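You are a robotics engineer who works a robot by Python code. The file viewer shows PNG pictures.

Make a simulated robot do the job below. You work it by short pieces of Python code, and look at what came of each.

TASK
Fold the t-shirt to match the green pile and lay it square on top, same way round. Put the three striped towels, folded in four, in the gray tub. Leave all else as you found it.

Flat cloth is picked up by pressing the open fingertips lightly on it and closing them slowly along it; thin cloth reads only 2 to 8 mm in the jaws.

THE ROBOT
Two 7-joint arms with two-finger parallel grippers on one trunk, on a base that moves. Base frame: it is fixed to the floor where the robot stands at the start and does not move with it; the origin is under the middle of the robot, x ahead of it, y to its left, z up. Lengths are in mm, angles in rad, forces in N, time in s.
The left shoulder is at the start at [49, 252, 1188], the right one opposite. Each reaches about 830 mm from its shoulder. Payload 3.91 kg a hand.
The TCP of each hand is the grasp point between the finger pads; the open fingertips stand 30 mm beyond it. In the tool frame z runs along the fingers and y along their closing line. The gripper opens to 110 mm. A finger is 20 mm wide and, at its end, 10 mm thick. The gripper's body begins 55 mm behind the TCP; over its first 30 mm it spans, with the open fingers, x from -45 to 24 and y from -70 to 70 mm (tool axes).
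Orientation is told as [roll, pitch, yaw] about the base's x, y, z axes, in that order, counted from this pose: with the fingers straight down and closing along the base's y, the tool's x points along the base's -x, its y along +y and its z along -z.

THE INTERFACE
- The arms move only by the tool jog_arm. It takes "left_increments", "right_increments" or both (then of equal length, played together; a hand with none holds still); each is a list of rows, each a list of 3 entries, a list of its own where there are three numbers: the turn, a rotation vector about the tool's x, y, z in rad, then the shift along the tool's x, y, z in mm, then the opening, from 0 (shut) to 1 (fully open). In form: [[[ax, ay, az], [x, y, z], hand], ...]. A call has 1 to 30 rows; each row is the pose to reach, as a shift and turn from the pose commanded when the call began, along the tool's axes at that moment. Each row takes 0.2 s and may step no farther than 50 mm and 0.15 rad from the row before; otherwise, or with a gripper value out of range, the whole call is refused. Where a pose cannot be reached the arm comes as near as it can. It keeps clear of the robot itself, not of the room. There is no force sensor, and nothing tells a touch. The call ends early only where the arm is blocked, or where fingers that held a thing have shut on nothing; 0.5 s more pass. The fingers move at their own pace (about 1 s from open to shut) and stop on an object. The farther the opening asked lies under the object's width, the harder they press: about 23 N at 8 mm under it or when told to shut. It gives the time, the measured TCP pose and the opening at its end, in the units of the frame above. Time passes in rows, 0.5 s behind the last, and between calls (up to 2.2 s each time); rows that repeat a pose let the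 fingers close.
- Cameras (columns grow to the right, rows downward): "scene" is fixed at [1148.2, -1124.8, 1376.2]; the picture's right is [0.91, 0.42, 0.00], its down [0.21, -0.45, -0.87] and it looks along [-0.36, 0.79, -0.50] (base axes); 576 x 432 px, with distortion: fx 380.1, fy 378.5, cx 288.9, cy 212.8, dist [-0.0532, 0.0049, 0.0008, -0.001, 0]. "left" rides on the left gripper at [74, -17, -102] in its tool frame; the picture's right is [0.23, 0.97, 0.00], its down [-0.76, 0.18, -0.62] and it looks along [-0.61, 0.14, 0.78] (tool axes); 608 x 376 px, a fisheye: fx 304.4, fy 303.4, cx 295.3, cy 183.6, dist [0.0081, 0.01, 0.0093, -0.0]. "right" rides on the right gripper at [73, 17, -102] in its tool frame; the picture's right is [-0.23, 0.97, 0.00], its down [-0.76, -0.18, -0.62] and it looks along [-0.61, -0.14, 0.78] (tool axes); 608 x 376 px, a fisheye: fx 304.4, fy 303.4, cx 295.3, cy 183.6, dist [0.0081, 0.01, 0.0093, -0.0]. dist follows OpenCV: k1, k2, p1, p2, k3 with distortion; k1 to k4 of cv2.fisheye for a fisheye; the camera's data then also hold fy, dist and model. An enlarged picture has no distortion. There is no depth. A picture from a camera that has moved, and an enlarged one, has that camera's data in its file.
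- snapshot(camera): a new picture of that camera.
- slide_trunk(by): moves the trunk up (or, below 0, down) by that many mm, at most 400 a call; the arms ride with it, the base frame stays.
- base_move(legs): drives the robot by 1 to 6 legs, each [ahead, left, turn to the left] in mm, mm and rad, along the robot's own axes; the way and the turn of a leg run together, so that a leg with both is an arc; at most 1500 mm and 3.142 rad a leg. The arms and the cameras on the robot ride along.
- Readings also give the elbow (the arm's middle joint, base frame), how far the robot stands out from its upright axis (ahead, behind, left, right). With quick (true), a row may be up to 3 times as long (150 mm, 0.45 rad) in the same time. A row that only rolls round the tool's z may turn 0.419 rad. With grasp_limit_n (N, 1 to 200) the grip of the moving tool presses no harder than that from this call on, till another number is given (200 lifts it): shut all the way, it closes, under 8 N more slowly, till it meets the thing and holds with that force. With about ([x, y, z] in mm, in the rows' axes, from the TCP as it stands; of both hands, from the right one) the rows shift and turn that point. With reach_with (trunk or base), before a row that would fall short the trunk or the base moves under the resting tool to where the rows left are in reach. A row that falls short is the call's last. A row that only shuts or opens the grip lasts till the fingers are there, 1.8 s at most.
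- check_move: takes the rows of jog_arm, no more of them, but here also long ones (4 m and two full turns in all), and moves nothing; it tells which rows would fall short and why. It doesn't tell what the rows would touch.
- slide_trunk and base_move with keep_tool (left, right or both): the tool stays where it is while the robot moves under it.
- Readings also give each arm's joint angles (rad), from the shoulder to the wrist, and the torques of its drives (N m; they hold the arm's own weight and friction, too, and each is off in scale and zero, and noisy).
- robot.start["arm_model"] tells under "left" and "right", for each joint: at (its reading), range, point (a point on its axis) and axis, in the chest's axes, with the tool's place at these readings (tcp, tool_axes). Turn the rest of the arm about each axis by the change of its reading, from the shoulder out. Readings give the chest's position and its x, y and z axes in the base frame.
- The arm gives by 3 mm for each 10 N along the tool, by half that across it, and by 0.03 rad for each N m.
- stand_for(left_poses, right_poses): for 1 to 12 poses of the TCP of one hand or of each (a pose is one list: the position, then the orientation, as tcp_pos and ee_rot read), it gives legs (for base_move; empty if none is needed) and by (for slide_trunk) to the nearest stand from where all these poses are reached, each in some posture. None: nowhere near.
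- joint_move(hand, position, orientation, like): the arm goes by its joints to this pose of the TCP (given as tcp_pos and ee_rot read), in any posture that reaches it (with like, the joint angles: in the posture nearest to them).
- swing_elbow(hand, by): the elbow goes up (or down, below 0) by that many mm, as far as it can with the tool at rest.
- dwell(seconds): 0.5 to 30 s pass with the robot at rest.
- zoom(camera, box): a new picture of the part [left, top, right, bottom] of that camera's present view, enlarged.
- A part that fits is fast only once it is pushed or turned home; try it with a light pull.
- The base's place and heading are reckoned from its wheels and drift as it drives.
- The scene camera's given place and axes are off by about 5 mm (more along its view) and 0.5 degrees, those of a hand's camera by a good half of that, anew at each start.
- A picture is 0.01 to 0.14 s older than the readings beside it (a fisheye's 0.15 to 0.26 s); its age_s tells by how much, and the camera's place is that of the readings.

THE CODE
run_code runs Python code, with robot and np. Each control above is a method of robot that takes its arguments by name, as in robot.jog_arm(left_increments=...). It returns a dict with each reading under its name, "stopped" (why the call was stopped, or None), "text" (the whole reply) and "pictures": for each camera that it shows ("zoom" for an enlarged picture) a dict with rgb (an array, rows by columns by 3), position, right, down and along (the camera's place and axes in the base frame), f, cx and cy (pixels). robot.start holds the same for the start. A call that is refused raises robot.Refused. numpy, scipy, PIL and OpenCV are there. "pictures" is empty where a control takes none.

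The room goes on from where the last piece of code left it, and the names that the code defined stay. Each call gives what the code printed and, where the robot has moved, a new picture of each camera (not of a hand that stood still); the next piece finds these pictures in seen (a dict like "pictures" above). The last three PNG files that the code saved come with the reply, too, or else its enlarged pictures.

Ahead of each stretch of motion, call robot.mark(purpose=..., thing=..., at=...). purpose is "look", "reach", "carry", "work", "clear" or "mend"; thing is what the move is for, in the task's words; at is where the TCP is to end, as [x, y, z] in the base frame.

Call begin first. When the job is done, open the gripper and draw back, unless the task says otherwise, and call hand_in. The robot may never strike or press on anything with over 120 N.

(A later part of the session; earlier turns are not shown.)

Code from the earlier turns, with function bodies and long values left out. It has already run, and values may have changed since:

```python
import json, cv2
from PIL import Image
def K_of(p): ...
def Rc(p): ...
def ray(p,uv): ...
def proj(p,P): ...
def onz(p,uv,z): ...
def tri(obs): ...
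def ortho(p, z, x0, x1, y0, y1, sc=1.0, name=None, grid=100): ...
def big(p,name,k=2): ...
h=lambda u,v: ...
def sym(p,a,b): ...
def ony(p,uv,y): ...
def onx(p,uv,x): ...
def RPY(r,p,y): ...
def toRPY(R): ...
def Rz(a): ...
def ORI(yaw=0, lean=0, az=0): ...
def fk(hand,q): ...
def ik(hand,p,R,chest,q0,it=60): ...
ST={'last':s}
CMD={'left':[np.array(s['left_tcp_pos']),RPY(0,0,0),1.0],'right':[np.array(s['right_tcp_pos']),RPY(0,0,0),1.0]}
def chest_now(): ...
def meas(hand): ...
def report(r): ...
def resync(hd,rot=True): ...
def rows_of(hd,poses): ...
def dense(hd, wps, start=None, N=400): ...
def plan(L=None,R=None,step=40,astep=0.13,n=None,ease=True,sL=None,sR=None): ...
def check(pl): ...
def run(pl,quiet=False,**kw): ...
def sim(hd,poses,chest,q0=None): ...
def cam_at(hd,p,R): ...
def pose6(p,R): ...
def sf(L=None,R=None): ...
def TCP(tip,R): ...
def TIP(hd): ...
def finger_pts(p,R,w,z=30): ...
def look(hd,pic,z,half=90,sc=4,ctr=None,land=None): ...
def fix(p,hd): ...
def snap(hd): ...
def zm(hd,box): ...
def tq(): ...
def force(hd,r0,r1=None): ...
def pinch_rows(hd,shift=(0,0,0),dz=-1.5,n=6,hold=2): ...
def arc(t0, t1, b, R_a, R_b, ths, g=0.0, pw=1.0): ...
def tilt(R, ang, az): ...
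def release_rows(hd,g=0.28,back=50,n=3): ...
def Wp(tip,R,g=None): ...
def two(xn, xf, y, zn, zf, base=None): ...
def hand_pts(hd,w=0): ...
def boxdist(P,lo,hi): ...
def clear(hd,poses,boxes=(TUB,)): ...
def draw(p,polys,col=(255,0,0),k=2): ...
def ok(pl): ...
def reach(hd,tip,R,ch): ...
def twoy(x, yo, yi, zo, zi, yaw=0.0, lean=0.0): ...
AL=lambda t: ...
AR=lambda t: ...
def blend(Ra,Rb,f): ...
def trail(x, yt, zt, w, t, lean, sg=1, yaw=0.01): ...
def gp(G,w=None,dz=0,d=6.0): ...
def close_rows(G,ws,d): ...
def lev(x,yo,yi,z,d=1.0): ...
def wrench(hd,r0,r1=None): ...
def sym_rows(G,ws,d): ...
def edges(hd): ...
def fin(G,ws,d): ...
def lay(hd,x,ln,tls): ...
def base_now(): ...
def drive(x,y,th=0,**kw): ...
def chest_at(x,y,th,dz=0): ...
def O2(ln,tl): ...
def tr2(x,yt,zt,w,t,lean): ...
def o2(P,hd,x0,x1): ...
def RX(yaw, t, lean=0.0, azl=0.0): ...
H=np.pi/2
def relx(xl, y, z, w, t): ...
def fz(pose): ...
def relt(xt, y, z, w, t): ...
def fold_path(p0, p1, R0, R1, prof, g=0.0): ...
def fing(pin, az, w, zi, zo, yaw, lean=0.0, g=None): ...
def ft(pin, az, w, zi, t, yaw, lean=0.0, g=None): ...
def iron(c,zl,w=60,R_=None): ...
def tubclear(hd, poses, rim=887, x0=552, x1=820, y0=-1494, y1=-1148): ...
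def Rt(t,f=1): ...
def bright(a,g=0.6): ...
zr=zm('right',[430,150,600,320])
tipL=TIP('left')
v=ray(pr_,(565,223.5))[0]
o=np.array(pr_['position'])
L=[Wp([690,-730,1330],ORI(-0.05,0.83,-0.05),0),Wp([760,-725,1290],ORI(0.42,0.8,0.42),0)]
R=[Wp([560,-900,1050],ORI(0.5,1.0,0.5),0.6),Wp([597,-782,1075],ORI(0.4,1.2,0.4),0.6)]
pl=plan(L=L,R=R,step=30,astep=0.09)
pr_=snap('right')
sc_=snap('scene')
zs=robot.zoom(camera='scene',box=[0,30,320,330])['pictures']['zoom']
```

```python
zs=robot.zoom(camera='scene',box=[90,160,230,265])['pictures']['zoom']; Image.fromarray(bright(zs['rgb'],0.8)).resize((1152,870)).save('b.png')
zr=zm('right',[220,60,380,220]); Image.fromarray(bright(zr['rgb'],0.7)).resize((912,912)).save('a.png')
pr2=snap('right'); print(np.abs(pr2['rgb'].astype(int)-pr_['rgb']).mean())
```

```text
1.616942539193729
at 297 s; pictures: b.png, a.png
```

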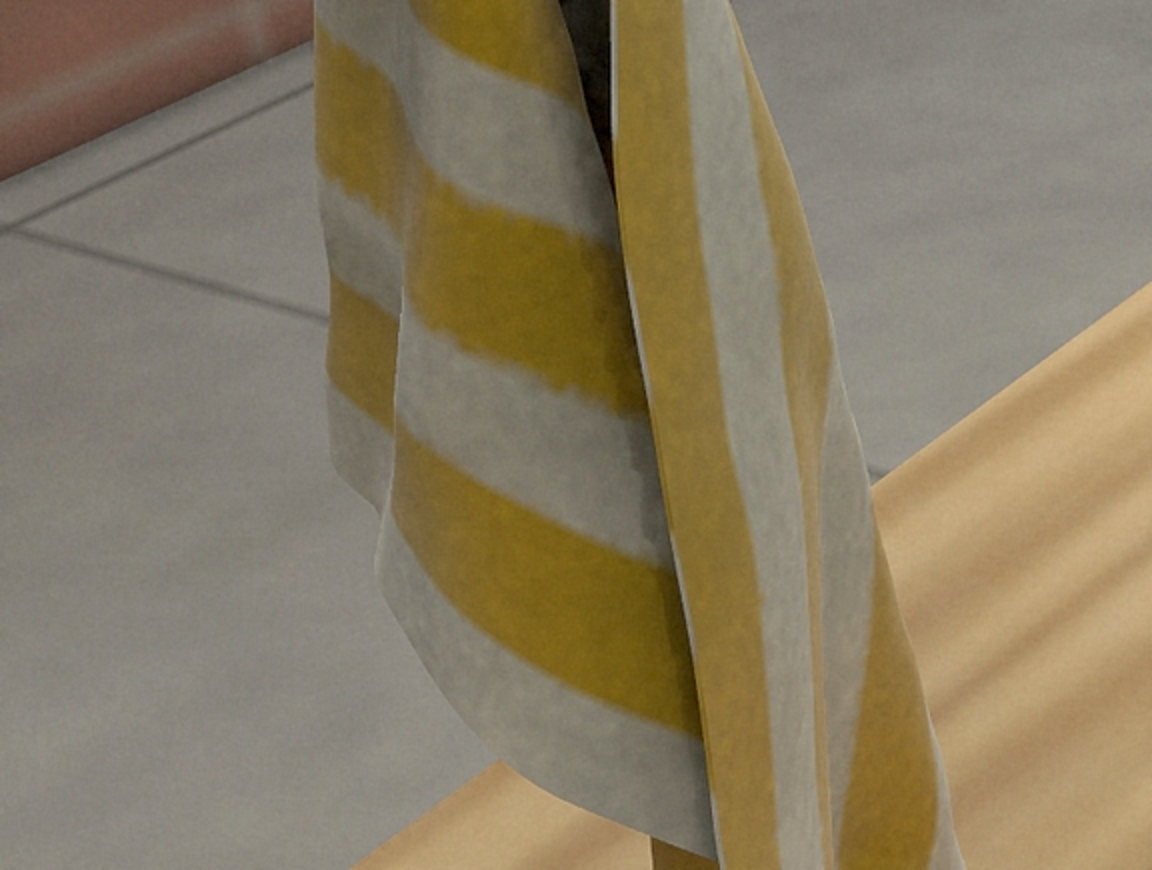

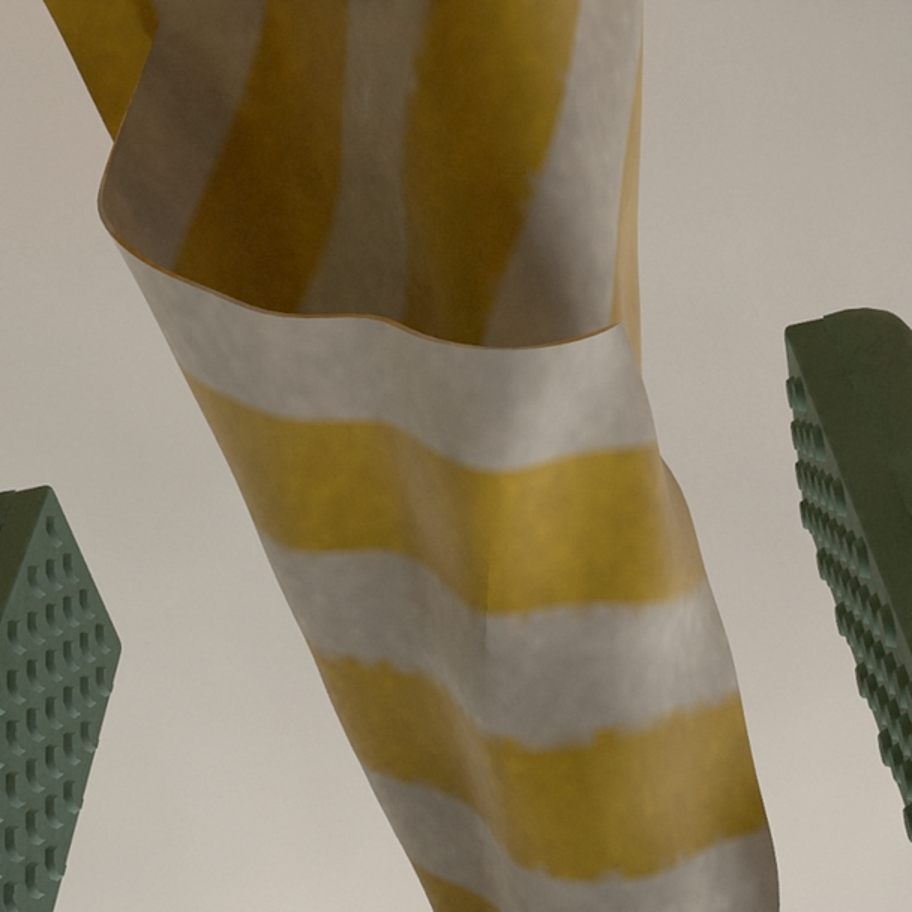

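```python
def t2(a,b): return tri([(zs,(a[0]/2,a[1]/2)),(zr,(b[0]/1.5,b[1]/1.5))])
print(t2((331,462),(620,324)),t2((328,375),(655,443)),t2((330,272),(705,585)))
# curve matching along the white edge
cs=np.array([(331,462),(355,488),(378,512),(377,560),(385,600),(420,660),(470,730),(520,777),(580,808),(650,835),(715,860)])/2
cs=np.array([np.interp(np.linspace(0,10,200),np.arange(11),cs[:,i]) for i in range(2)]).T
for b in [(570,340),(520,348),(470,347),(420,334),(380,318),(300,315),(230,297),(170,272),(110,230)]:
    res=[tri([(zs,c),(zr,np.array(b)/1.5)]) for c in cs]; e0=np.array(t2((331,462),(620,324))[1][1])
    k=np.argmin([np.linalg.norm(r_[1][1]-e0) for r_ in res]); print(b,(cs[k]*2).round(),res[k])
# frame offset: right fingertips in the scene picture
sc_=snap('scene'); f=finger_pts(*meas('right'),ST['last']['right_gripper_width']); print([proj(sc_,a.mean(0))[0].round(1) for a in f])
z3=robot.zoom(camera='scene',box=[20,170,110,238])['pictures']['zoom']; im=z3['rgb'].copy()
for a in f: cv2.polylines(im,[np.int32(proj(z3,a))],True,(255,0,0),1)
Image.fromarray(im).save('a.png')
```

```text
(array([ 669.9, -733.9, 1059.9]), [array([ -1.6, -22. ]), array([-27.3, -33.9])]) (array([ 670. , -730.7, 1078.1]), [array([ -3.4, -20.2]), array([-22.2, -31.6])]) (array([ 670.4, -725.9, 1100.1]), [array([ -6.4, -21.1]), array([-20., -34.])])
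(570, 340) [345. 478.] (array([ 678.9, -738.4, 1061.1]), [array([ -1.2, -22.8]), array([-27.6, -33.3])])
(520, 348) [367. 500.] (array([ 689.2, -742.7, 1061.1]), [array([ -0.7, -24. ]), array([-28.3, -32.8])])
(470, 347) [378. 529.] (array([ 697.4, -748.1, 1059.7]), [array([  0.1, -25. ]), array([-29.4, -32.4])])
(420, 334) [378. 563.] (array([ 702.9, -754.2, 1056.5]), [array([  1., -25.]), array([-29.8, -30.9])])
(380, 318) [384. 595.] (array([ 708.5, -758.7, 1053.1]), [array([  2. , -25.2]), array([-30.5, -30. ])])
(300, 315) [416. 652.] (array([ 725.7, -768. , 1050.3]), [array([  3.6, -26.7]), array([-31.8, -28.4])])
(230, 297) [461. 718.] (array([ 744.2, -775.8, 1045.4]), [array([  5.3, -27.5]), array([-32.2, -26. ])])
(170, 272) [593. 813.] (array([ 779.8, -780.5, 1038.3]), [array([  7.5, -30.5]), array([-33.2, -24.3])])
(110, 230) [715. 860.] (array([ 807.5, -782.8, 1031.3]), [array([  4.8, -16.6]), array([-17.2, -11.9])])
[array([ 60.5, 219.6]), array([ 84.6, 197. ])]
at 297 s; pictures: a.png
```

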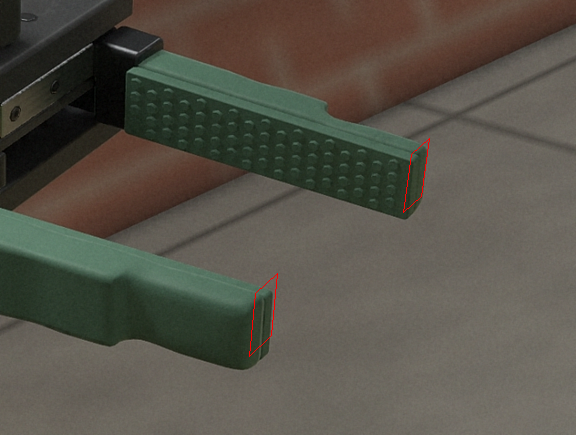

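```python
zs2=robot.zoom(camera='scene',box=[90,160,230,265])['pictures']['zoom']; zr2=zm('right',[220,60,380,220])
Image.fromarray(np.hstack([zs['rgb'],zs2['rgb']])).save('a.png'); Image.fromarray(np.hstack([zr['rgb'],zr2['rgb']])).save('b.png')
print(zs2['rgb'].shape,zr2['rgb'].shape,zs2['f'],zr2['f'])
```

```text
(435, 576, 3) (608, 608, 3) 1532.8 1067.4
at 297 s; pictures: a.png, b.png
```

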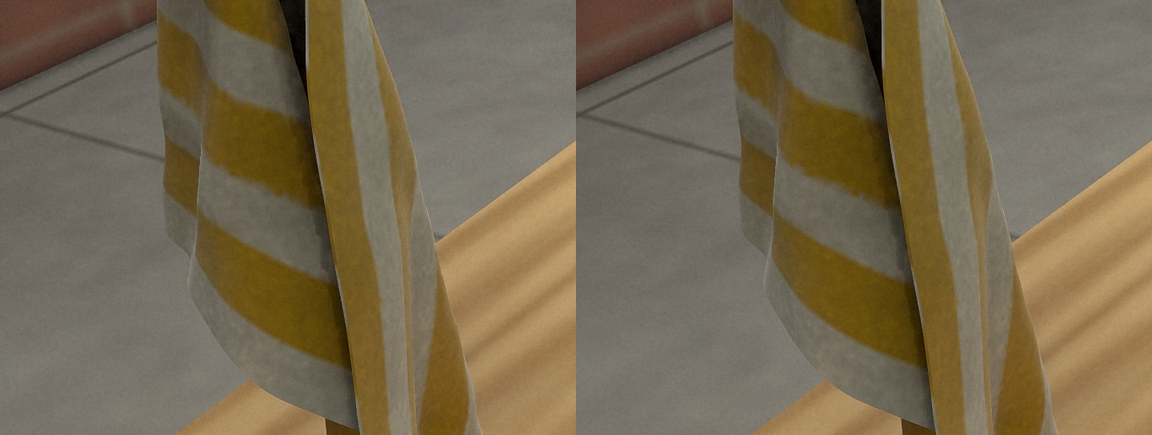

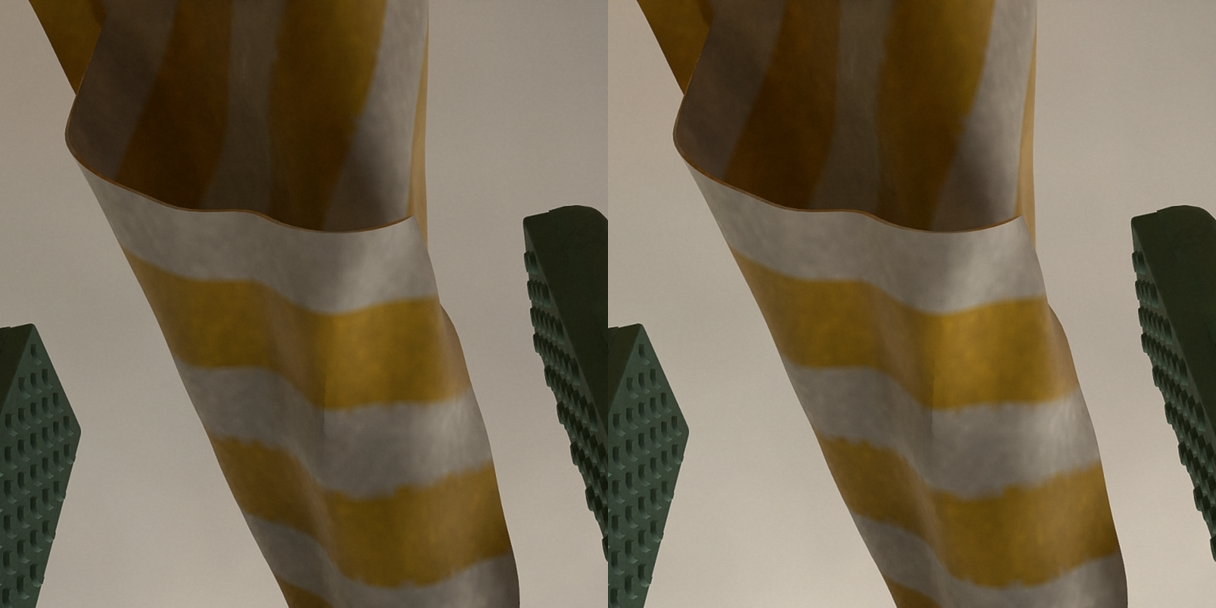

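```python
csn=cs+np.array([3,-8])
for b in [(620,324),(570,340),(520,348),(470,347),(420,334),(380,318),(300,315),(230,297),(170,272),(110,230),(100,200)]:
    res=[tri([(zs,c),(zr,np.array(b)/1.5)]) for c in csn]
    k=np.argmin([np.linalg.norm(r_[1][1]) for r_ in res]); print(b,(cs[k]*2).round(),res[k])
# stripe widths give the range, too: stripes 9 and 8 together are 48.6 mm
for a,b in(((650,443),(735,695)),((490,470),(500,742)),((380,420),(410,678))):
    va,vb=ray(zr,np.array(a)/1.5)[0],ray(zr,np.array(b)/1.5)[0]; o=np.array(zr['position'])
    ta,tb=va[2]/np.hypot(*va[:2]),vb[2]/np.hypot(*vb[:2]); d=47.5/(tb-ta); print(a,round(d),(o+va*d/np.hypot(*va[:2])).round())
```

```text
(620, 324) [331. 462.] (array([ 670.8, -732.6, 1061.5]), [array([ -1.3, -18.1]), array([-22.1, -27.9])])
(570, 340) [331. 462.] (array([ 676.6, -737.5, 1063.8]), [array([ -0.9, -14.8]), array([-17.7, -21.9])])
(520, 348) [331. 462.] (array([ 682.1, -742.3, 1065.4]), [array([ -0.4, -10.2]), array([-12. , -14.5])])
(470, 347) [331. 462.] (array([ 687.1, -746.9, 1066.2]), [array([-0.1, -4.1]), array([-4.6, -5.6])])
(420, 334) [347. 479.] (array([ 694.8, -751. , 1064.5]), [array([-0.1, -0.2]), array([-0. , -0.2])])
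(380, 318) [376. 510.] (array([ 704.5, -754. , 1061.3]), [array([-0.1, -0.1]), array([ 0.1, -0.1])])
(300, 315) [377. 558.] (array([ 714.1, -764.3, 1058.3]), [array([-0.1, -0.2]), array([-0. , -0.2])])
(230, 297) [393. 613.] (array([ 724.9, -772.8, 1053.4]), [array([-0.1, -0.1]), array([ 0.1, -0.1])])
(170, 272) [429. 672.] (array([ 738.5, -779.2, 1047.4]), [array([-0.1,  0.2]), array([0.4, 0.2])])
(110, 230) [497. 755.] (array([ 758.2, -784.9, 1037.8]), [array([-0.1, -0.1]), array([ 0.1, -0.1])])
(100, 200) [549. 792.] (array([ 768.7, -784. , 1031.8]), [array([-0.1, -0.2]), array([-0. , -0.1])])
(650, 443) 279 [ 708. -710. 1092.]
(490, 470) 270 [ 709. -739. 1090.]
(380, 420) 288 [ 731. -750. 1080.]
at 297 s; pictures: none, as the robot has not moved
```

```python
for tp,yw_,ln,az_ in(((745,-720,1280),1.9,0.5,0.0),((730,-720,1270),2.0,0.4,-0.2),((745,-720,1280),1.9,0.6,-0.2)):
    pl=plan(L=[Wp(tp,ORI(yw_,ln,az_),0)],astep=0.13); print(len(pl['left']),sim('left',pl['left'],chest_now()),check(pl)['text'][:120])
```

```text
every row is in reach
14 (np.float64(0.7), np.float64(0.26), array([ 2.3109166 ,  0.10384437, -1.24911238,  0.85194164,  1.26311175,
       -1.7250321 ,  2.62588025])) every row is in reach
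every row is in reach
15 (np.float64(0.6), np.float64(0.21), array([ 2.28964635,  0.12562649, -1.20462502,  0.84785069,  1.350316  ,
       -1.76889368,  2.73100179])) every row is in reach
every row is in reach
14 (np.float64(0.6), np.float64(0.27), array([ 2.25137822,  0.22332035, -1.19310349,  1.0675222 ,  1.25193092,
       -1.63564704,  2.72762262])) every row is in reach
at 297 s; pictures: scene
```

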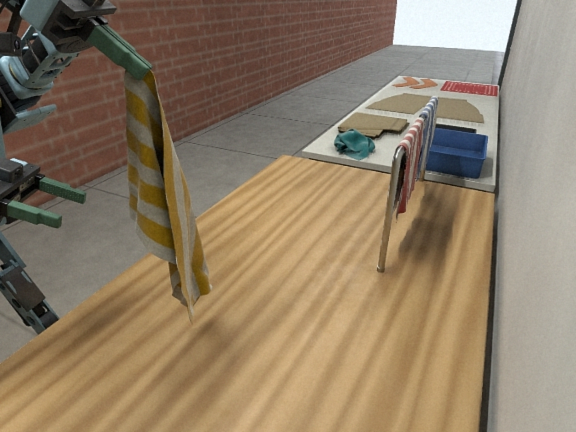

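```python
pl=plan(L=[Wp((735,-700,1285),ORI(2.0,0.5,0.0),0)],astep=0.13); ok(pl); r=run(pl)
pr_=snap('right')
Image.fromarray(bright(pr_['rgb'],0.75)).resize((1216,752)).save('a.png')
zs=robot.zoom(camera='scene',box=[0,30,320,330])['pictures']['zoom']; Image.fromarray(bright(zs['rgb'],0.8)).save('b.png')
```

```text
every row is in reach
left [ 720.9 -701.3 1311.2] rpy [-0.458, 0.201, 1.949] w 2.5 | off [ 0.3 -1.3 -0.1] [-0.001  0.003 -0.004] q [ 2.31  0.18 -1.24  0.96  1.28 -1.75  2.75]
right [ 572.2 -794.5 1084.3] rpy [-0.012, -1.197, 0.41] w 67.0 | off [ 1.  -1.6 -1.6] [-0.005  0.001 -0.001] q [ 1.9   0.46 -1.67  2.22 -2.86  1.33 -1.59]
t 300.3 base [78.6, -789.3, -0.024] chest [109.2, -789.3, 1197.4] pitch 0.364
at 301 s; pictures: scene, left, a.png, b.png
```

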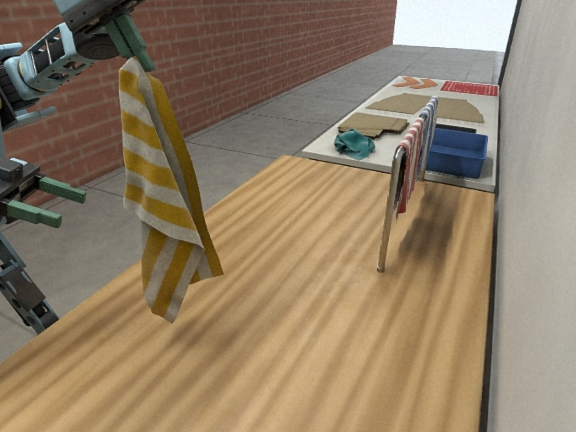

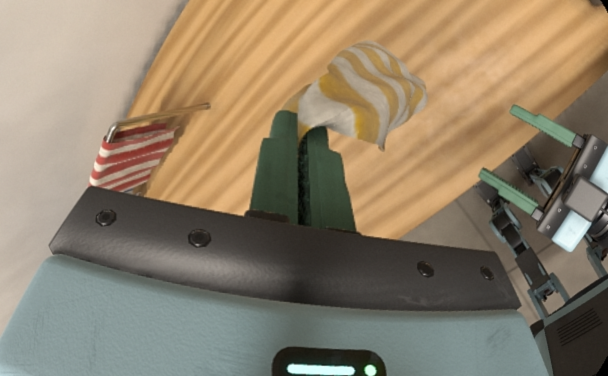

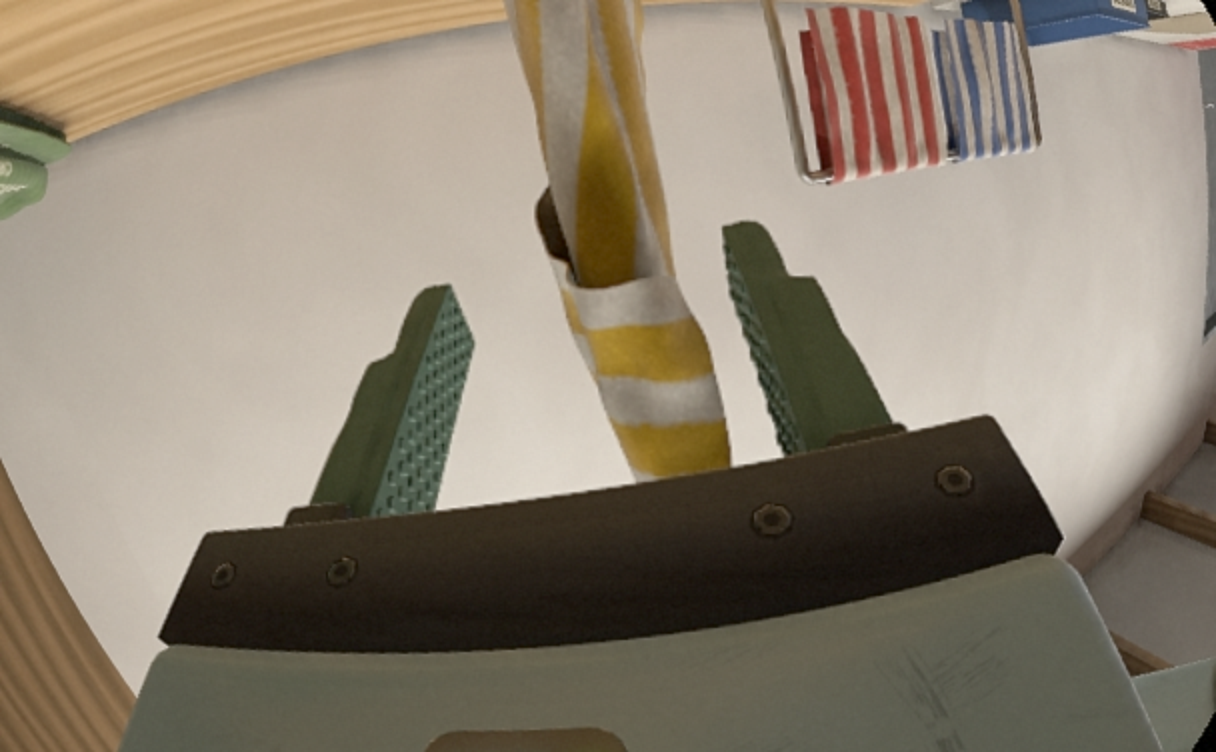

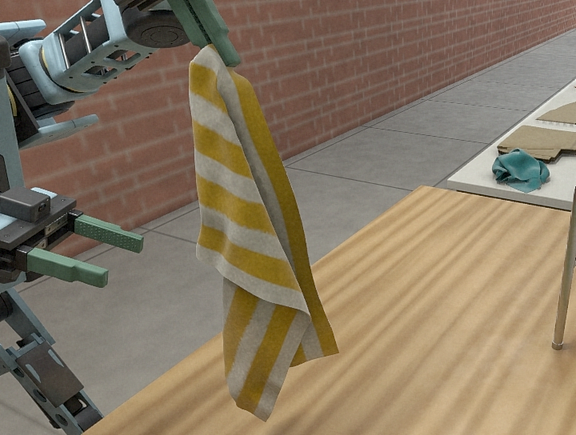

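```python
pl_=snap('left'); pr_=snap('right')
print(tri([(pl_,(384,150)),(pr_,(334,138.5))])); print(tri([(pl_,(384,150)),(pr_,(334,138.5)),(zs,(197,257))]))
zl=zm('left',[320,30,450,170]); Image.fromarray(bright(zl['rgb'],0.8)).save('a.png')
C=tri([(pl_,(384,150)),(pr_,(334,138.5))])[0]
ortho(pl_,C[2],600,840,-820,-600,3,'b.png',grid=20);
```

```text
(array([ 690.1, -701.3, 1099.6]), [array([  6.5, -17.5]), array([22.5,  1.5])])
(array([ 674.7, -716. , 1084.3]), [array([ 26.6, -18.5]), array([ 13., -11.]), array([ 18.2, -17.5])])
at 303 s; pictures: a.png, b.png
```

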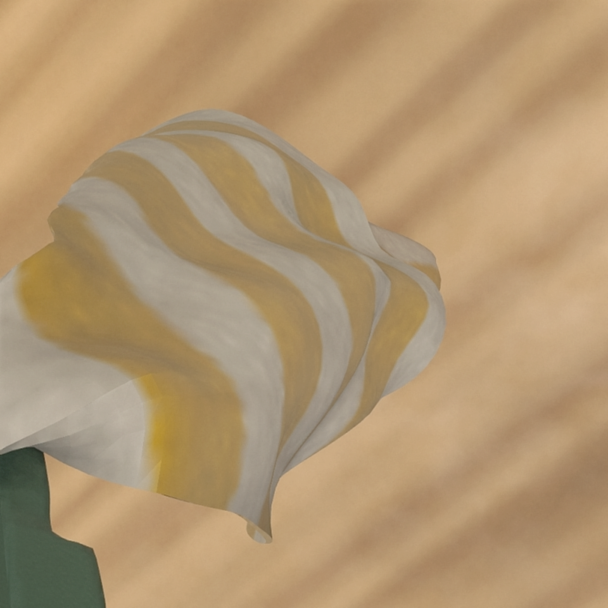

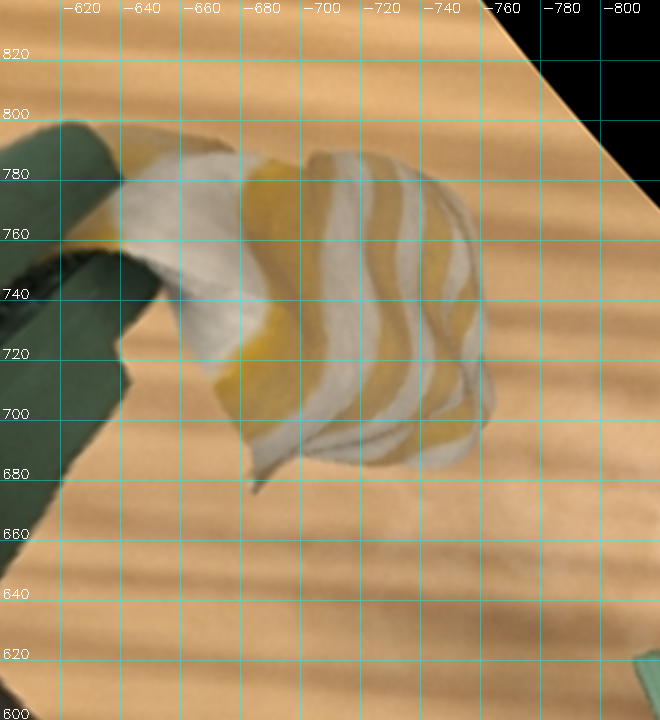

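```python
for uv in [(334,138.5),(315,141),(290,144),(284,140),(283,130),(347,160),(290,166)]:
    print(uv,onx(pr_,uv,682).round() if True else None, onx(pr_,uv,700).round())
print(tri([(pr_,(334,138.5)),(zs,(198,256))]))
R=[Wp([650,-748,1084],ORI(0.2,1.25,0.2),0.68),Wp([712,-738,1080],ORI(0.12,1.3,0.12),0.68)]
pl=plan(R=R,step=25); print(sim('right',pl['right'],chest_now())); check(pl);
```

```text
(334, 138.5) [[ 682. -726. 1092.]] [[ 700. -718. 1095.]]
(315, 141) [[ 682. -743. 1090.]] [[ 700. -736. 1093.]]
(290, 144) [[ 682. -764. 1087.]] [[ 700. -759. 1090.]]
(284, 140) [[ 682. -768. 1083.]] [[ 700. -763. 1085.]]
(283, 130) [[ 682. -767. 1075.]] [[ 700. -762. 1077.]]
(347, 160) [[ 682. -718. 1113.]] [[ 700. -709. 1117.]]
(290, 166) [[ 682. -767. 1104.]] [[ 700. -763. 1109.]]
(array([ 665.2, -737.4, 1080.3]), [array([-6.9, -9.7]), array([-1.3, -7.5])])
(np.float64(0.7), np.float64(0.01), array([ 2.01820896,  0.11822771, -1.81565842,  1.67469872, -2.85234   ,
        1.3409451 , -1.37986589]))
every row is in reach
at 303 s; pictures: scene
```

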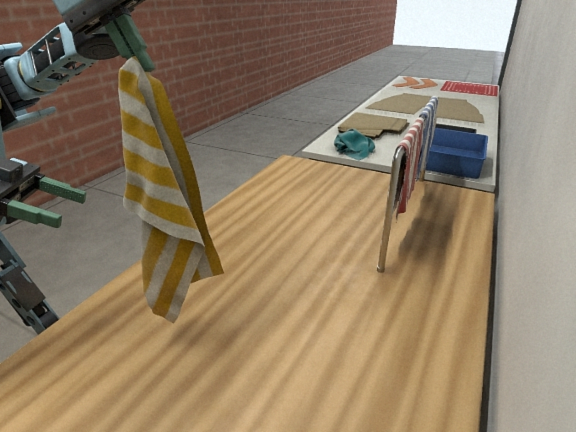

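```python
R=[Wp([645,-754,1101],ORI(0.22,1.22,0.22),0.68),Wp([706,-743,1099],ORI(0.15,1.25,0.15),0.68)]
pl=plan(R=R,step=25); ok(pl); r=run(pl)
pr_=snap('right'); pl_=snap('left')
Image.fromarray(bright(pr_['rgb'],0.75)).resize((1216,752)).save('a.png')
zl=zm('left',[300,20,500,200]); Image.fromarray(bright(zl['rgb'],0.8)).save('b.png')
zs=robot.zoom(camera='scene',box=[70,130,230,250])['pictures']['zoom']; Image.fromarray(bright(zs['rgb'],0.8)).save('c.png')
```

```text
every row is in reach
left [ 720.9 -700.8 1311. ] rpy [-0.458, 0.201, 1.949] w 2.5 | off [ 0.3 -0.8 -0.3] [-0.001  0.003 -0.004] q [ 2.31  0.18 -1.24  0.96  1.28 -1.75  2.75]
right [ 678.6 -748.  1107.4] rpy [0.005, -1.246, 0.147] w 73.2 | off [ 0.7 -0.7 -1.1] [0.001 0.004 0.002] q [ 1.96  0.18 -1.66  1.72 -2.82  1.34 -1.55]
t 305.9 base [78.6, -789.3, -0.024] chest [109.1, -789.1, 1197.4] pitch 0.364
at 306 s; pictures: scene, right, a.png, b.png, c.png
```

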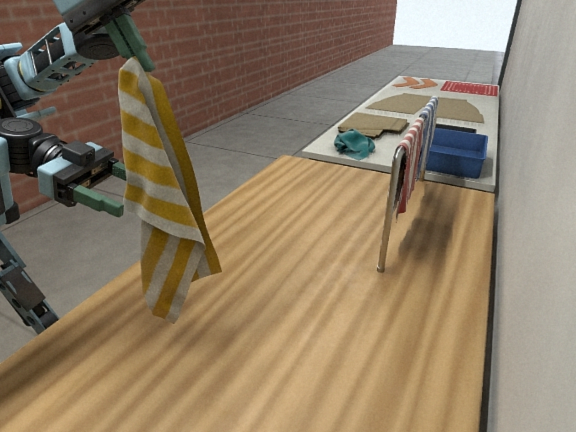

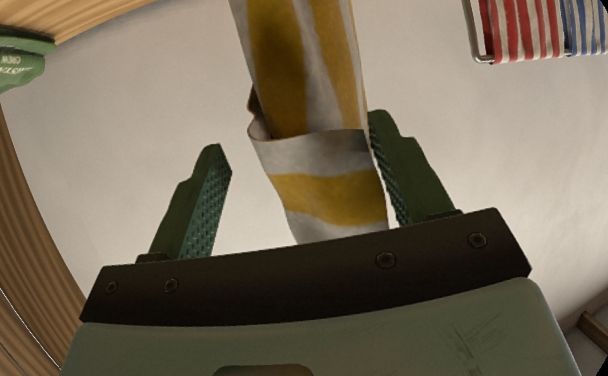

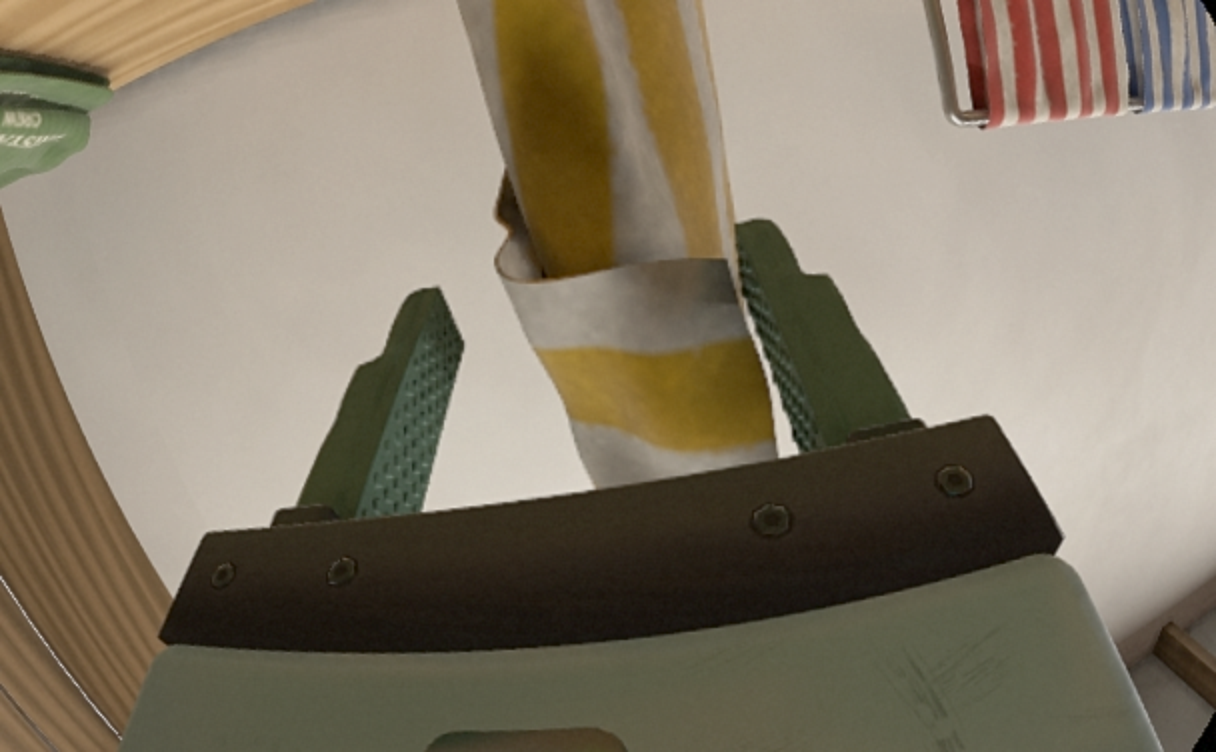

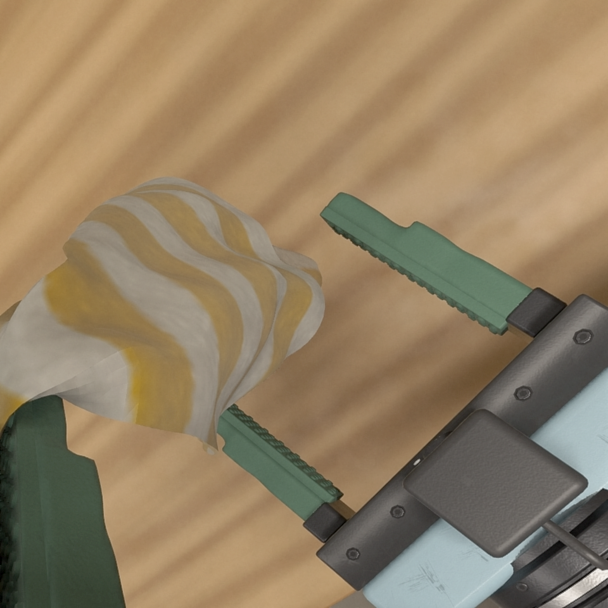

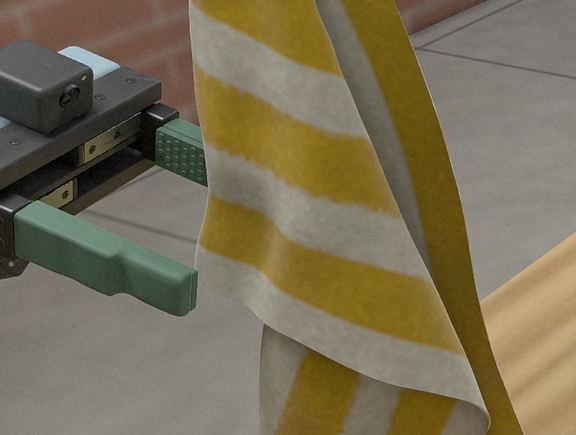

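```python
Rr=CMD['right'][1]
W=[Wp([706+d,-743+s,1099],Rr,g) for d,s,g in((4,2,0.58),(8,2,0.44),(10,1,0.3),(10,0,0.16),(10,-1,0.0),(10,-1,0.0),(9,-1,0.0))]
pl={'right':W}; r=run(pl)
pr_=snap('right'); pl_=snap('left')
Image.fromarray(bright(pr_['rgb'],0.75)).resize((1216,752)).save('a.png')
zl=zm('left',[300,20,500,200]); Image.fromarray(bright(zl['rgb'],0.8)).save('b.png')
zs=robot.zoom(camera='scene',box=[70,130,230,250])['pictures']['zoom']; Image.fromarray(bright(zs['rgb'],0.8)).save('c.png')
```

```text
left [ 720.9 -700.9 1311. ] rpy [-0.458, 0.201, 1.949] w 2.5 | off [ 0.3 -0.9 -0.3] [-0.001  0.003 -0.004] q [ 2.31  0.18 -1.24  0.96  1.28 -1.75  2.75]
right [ 687.8 -749.3 1107.2] rpy [-0.009, -1.248, 0.159] w 8.4 | off [ 0.9 -1.  -1.3] [-0.003  0.002  0.   ] q [ 1.98  0.17 -1.7   1.69 -2.8   1.31 -1.53]
t 307.8 base [78.6, -789.3, -0.024] chest [108.9, -789.2, 1197.6] pitch 0.363
at 309 s; pictures: scene, right, a.png, b.png, c.png
```

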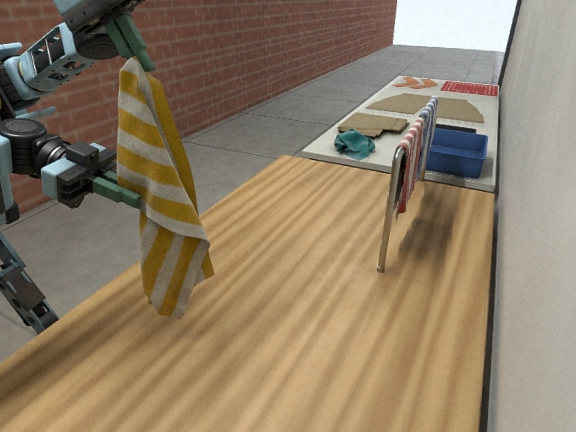

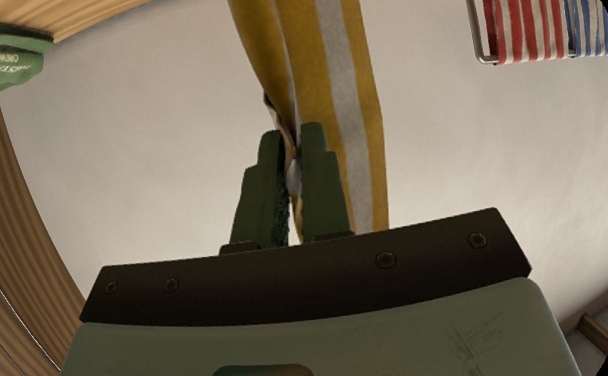

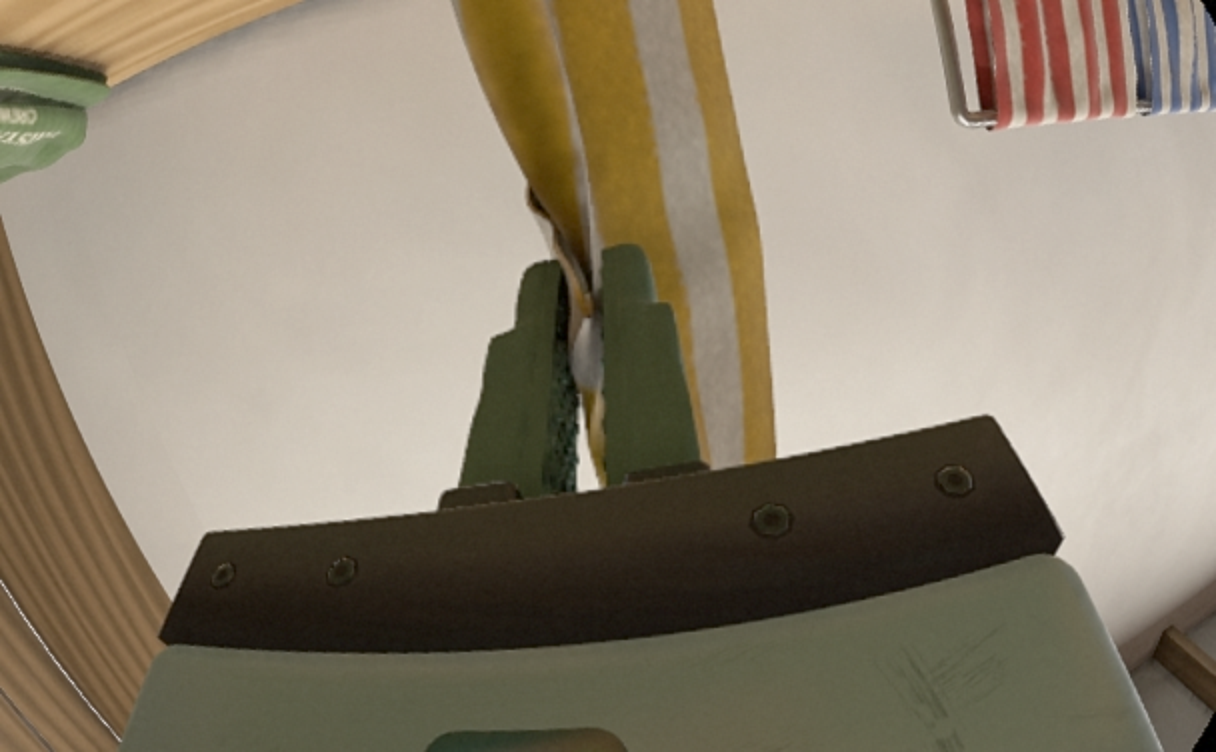

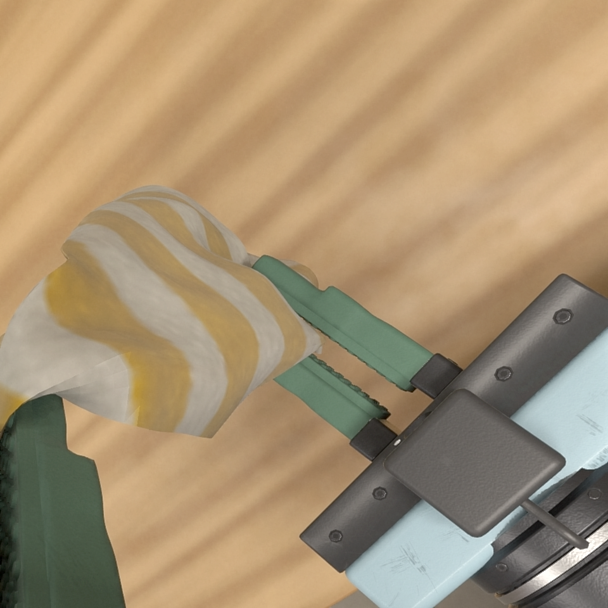

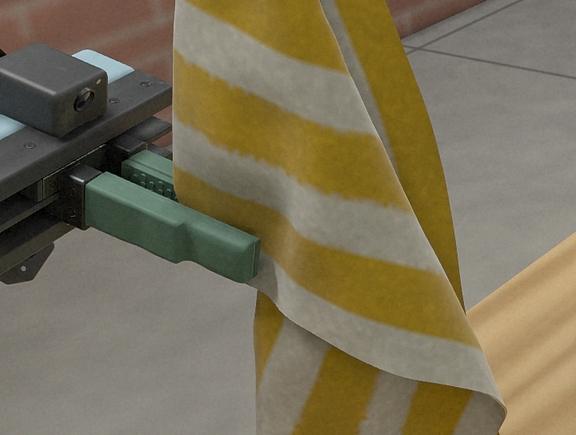

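```python
L=[Wp([715,-750,1255],ORI(1.0,0.42,0),0),Wp([690,-840,1215],ORI(0,0.35,0),0)]
R=[Wp([570,-790,1135],ORI(0.08,0.85,0.08),0),Wp([482,-840,1215],ORI(0,0.4,0),0)]
pl=plan(L=L,R=R,step=30,astep=0.13); print(len(pl['left']),[round(float(np.linalg.norm((a[0]+30*a[1][:,2])-(b[0]+30*b[1][:,2])))) for a,b in zip(pl['left'],pl['right'])]); ok(pl)
robot.mark(purpose='mend',thing='yellow striped towel',at=[float(v) for v in L[-1][0]])
r=run(pl)
zs=robot.zoom(camera='scene',box=[0,60,320,400])['pictures']['zoom']; Image.fromarray(bright(zs['rgb'],0.8)).save('b.png')
```

```text
17 [191, 190, 188, 187, 186, 185, 185, 186, 187, 189, 191, 192, 194, 197, 200, 205, 208]
every row is in reach
left [ 678.8 -841.2 1243.1] rpy [-0.004, -0.347, 0.0] w 2.5 | off [-0.9 -1.2 -0.1] [-0.004  0.003 -0.001] q [ 2.29 -0.12 -1.35  0.8   1.42 -1.74  0.93]
right [ 471.5 -839.9 1241.8] rpy [-0.007, -0.396, 0.001] w 8.1 | off [ 1.2  0.1 -0.8] [-0.006  0.004 -0.002] q [ 2.47  0.37 -1.39  1.94 -1.37  1.74 -1.57]
t 312.6 base [78.6, -789.3, -0.024] chest [109.5, -789.1, 1196.4] pitch 0.367
at 313 s; pictures: scene, right, left, b.png
```

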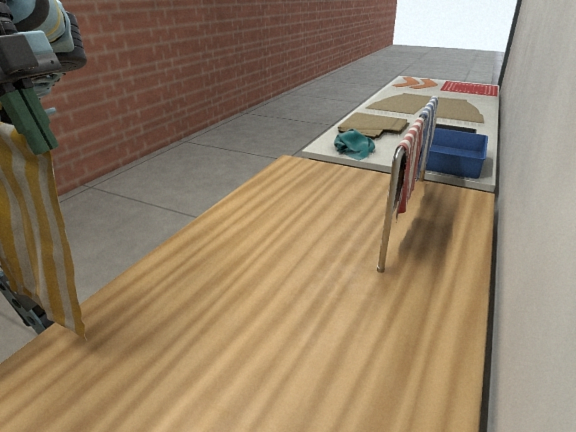

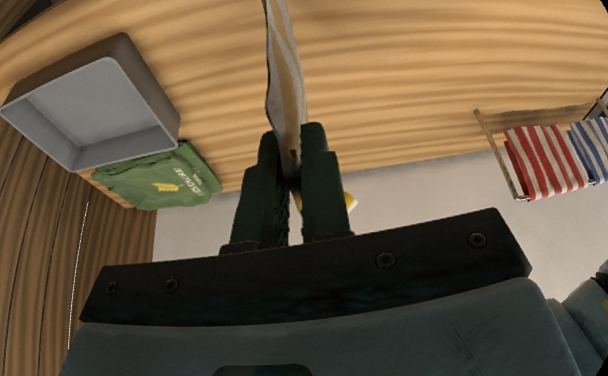

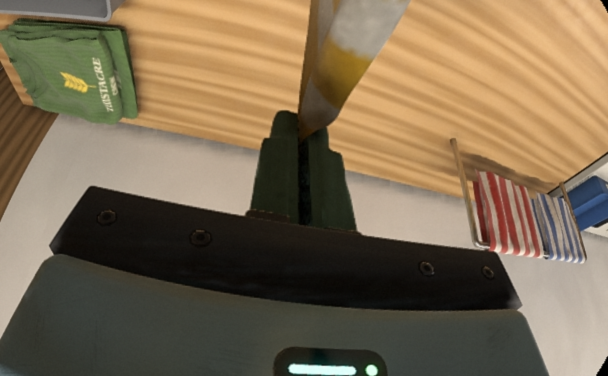

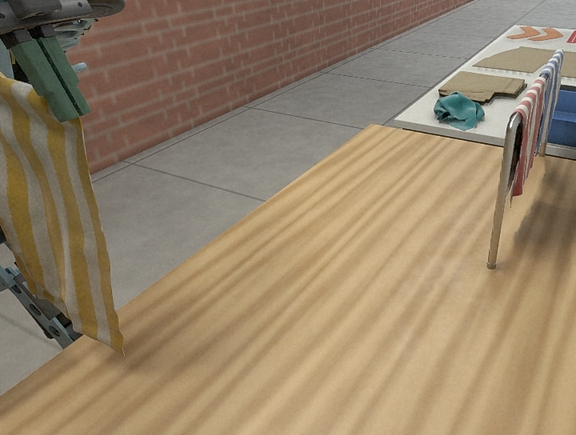

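```python
sc_=snap('scene'); print(onx(zs,(123,356),700).round(),ony(zs,(123,356),-840).round())
print(onz(zs,(0,403),803).round(),onz(zs,(200,250),803).round(),onz(zs,(300,176),803).round())
def pair(xn,xf,y,z,ln=0.0,lf=0.0,t=0.0,g=0,yaw=0.0,ts=None):
    tn,tf=(t,t) if ts is None else ts
    return Wp([xf,y,z+1.5],tilt(ORI(yaw,lf,0),tf,H),g),Wp([xn,y,z],tilt(ORI(yaw,ln,0),tn,H),g)
xn,xf=466,682
PTS=[(-862,1205,0.33,0.3,0),(-850,1178,0.28,0.3,0),(-800,1140,0.2,0.25,-0.1),(-730,1070,0.12,0.2,-0.1),(-660,995,0.05,0.2,0.0),(-605,930,0.0,0.2,0.1)]
PT2=[(-640,925,0,0.2,0.1),(-690,910,0,0.2,0.05),(-745,872,0,0.2,0),(-785,835,0,0.2,0),(-800,822,0,0.2,0)]
a=[pair(xn,xf,*p) for p in PTS+PT2]
pl=plan(L=[p[0] for p in a],R=[p[1] for p in a],step=30); print(len(pl['left'])); check(pl);
```

```text
[[ 700. -898.  922.]] [[ 586. -840.  806.]]
[[ 497. -968.  803.]] [[ 495. -580.  803.]] [[ 502. -218.  803.]]
23
every row is in reach
at 314 s; pictures: scene
```

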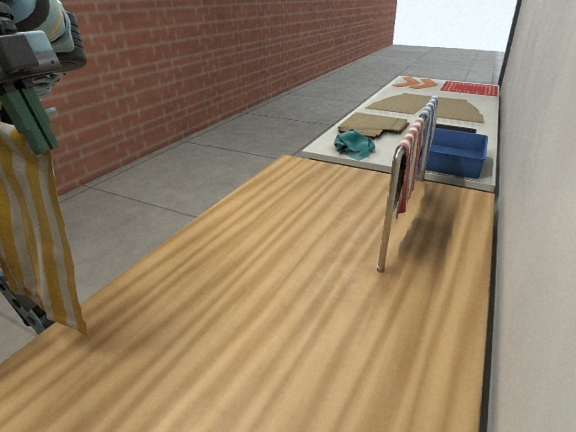

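```python
pr_=snap('right'); pl_=snap('left')
def draw(p,lines,k=2,g=0.8):
    im=cv2.resize(bright(p['rgb'],g),None,fx=k,fy=k,interpolation=cv2.INTER_CUBIC)
    for a,b in lines:
        P=np.linspace(a,b,30); uv=proj(p,P); uv=uv[~np.isnan(uv).any(1)]
        if len(uv)>1: cv2.polylines(im,[np.int32(uv*k+k/2)],False,(255,0,0),1)
    return im
ln=[((700,-840,1215),(700,-840,830)),((700,-840,830),(465,-840,830)),((465,-840,830),(465,-840,1215))]
Image.fromarray(draw(sc_,ln)).save('a.png'); Image.fromarray(draw(pr_,ln)).save('b.png')
```

```text
at 314 s; pictures: a.png, b.png
```

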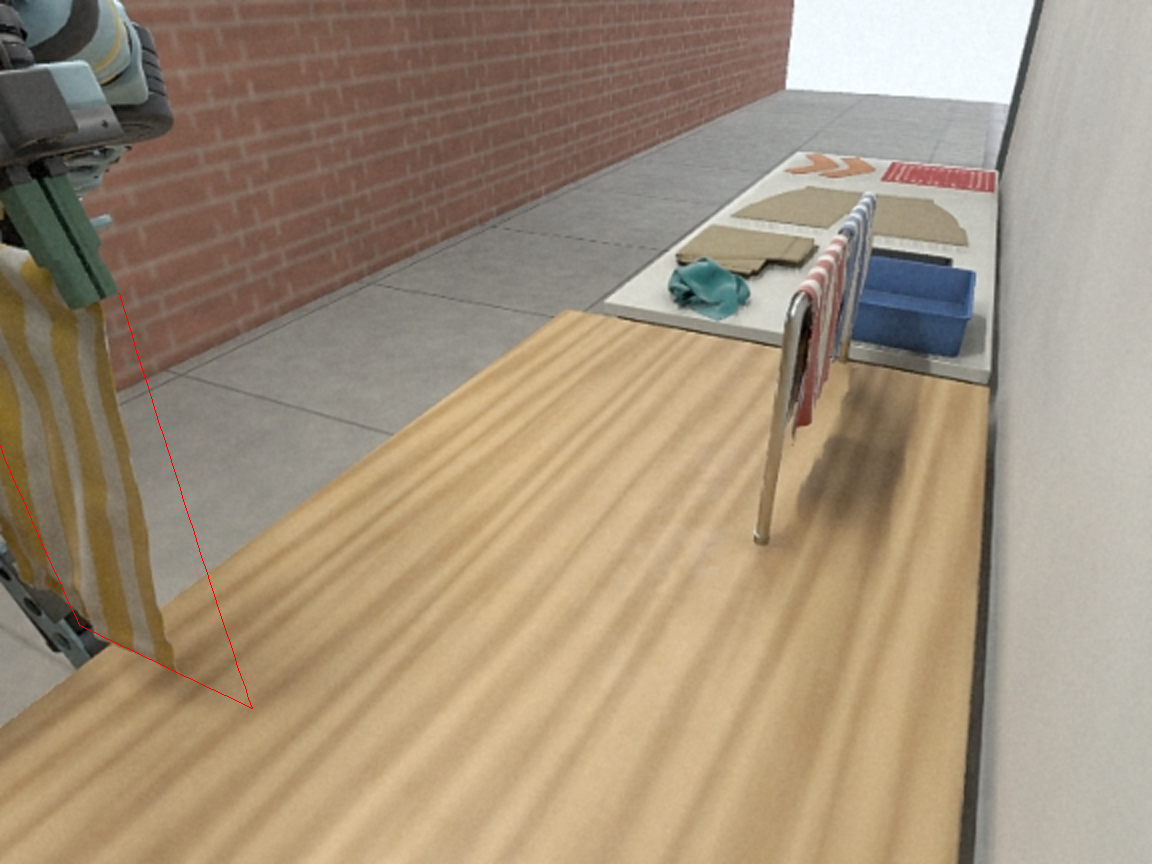

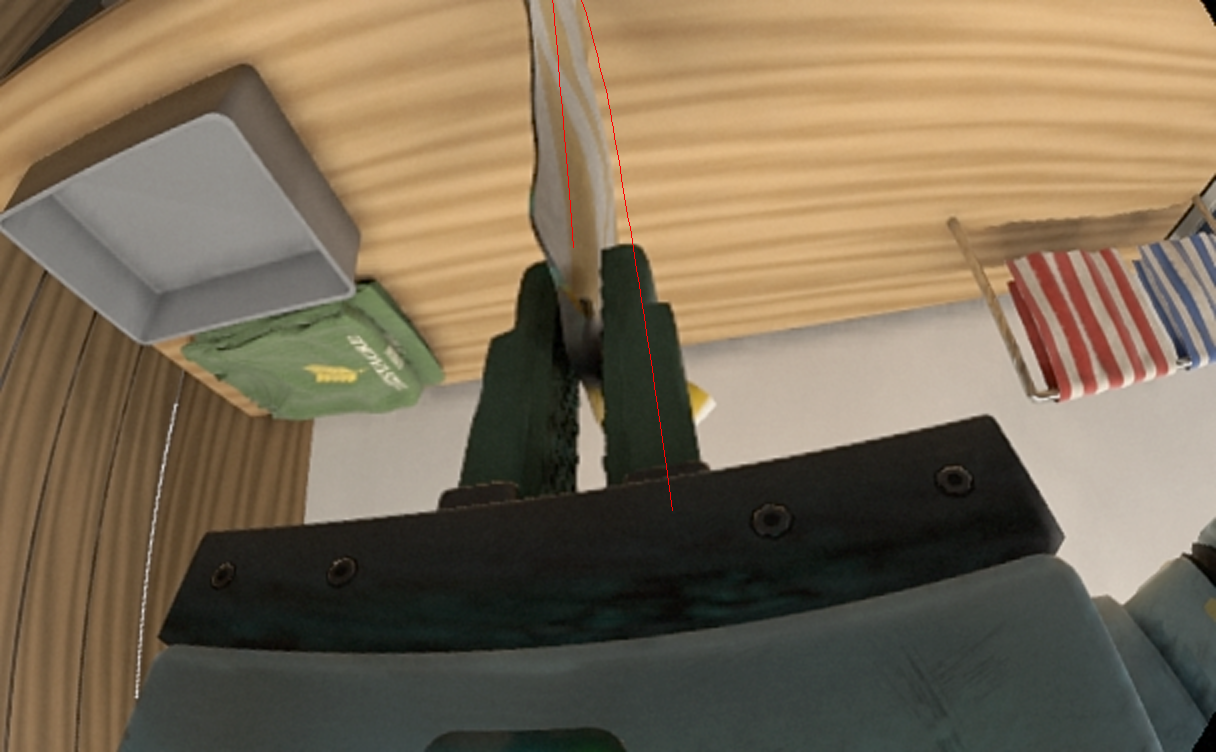

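```python
pl=plan(L=[Wp([702,-862,1222],ORI(0,0.3,0),0)],R=[Wp([480,-862,1176],ORI(0,0.15,0),0)],n=4); ok(pl); r=run(pl)
sc_=snap('scene'); pr_=snap('right')
ln=[((705,-862,1222),(705,-862,835)),((705,-862,835),(465,-862,835)),((465,-862,835),(465,-862,1215)),((490,-1100,799),(490,-600,799))]
Image.fromarray(draw(sc_,ln)).save('a.png'); Image.fromarray(draw(pr_,ln)).save('b.png')
```

```text
left hand would fall short: row 3, 4 (row 3: the arm would meet the robot's body; short by 11.0 mm and 0.017 rad; no clear posture reaches the last pose from here; it does with the base 100.0 mm ahead and 0.0 to the left; it does with the tool turned by [-0.175, -0.192, -0.052] rad about the base axes; with reach_with the robot looks for a place from which the rows are in reach)
Traceback (most recent call last):
  File "code160", line 1, in <module>
    pl=plan(L=[Wp([702,-862,1222],ORI(0,0.3,0),0)],R=[Wp([480,-862,1176],ORI(0,0.15,0),0)],n=4); ok(pl); r=run(pl)
                                                                                                 ~~^^^^
  File "code42", line 3, in ok
    if 'every row is in reach' not in t: raise RuntimeError('not in reach')
                                         ^^^^^^^^^^^^^^^^^^^^^^^^^^^^^^^^^^
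RuntimeError: not in reach
at 314 s; pictures: scene
```

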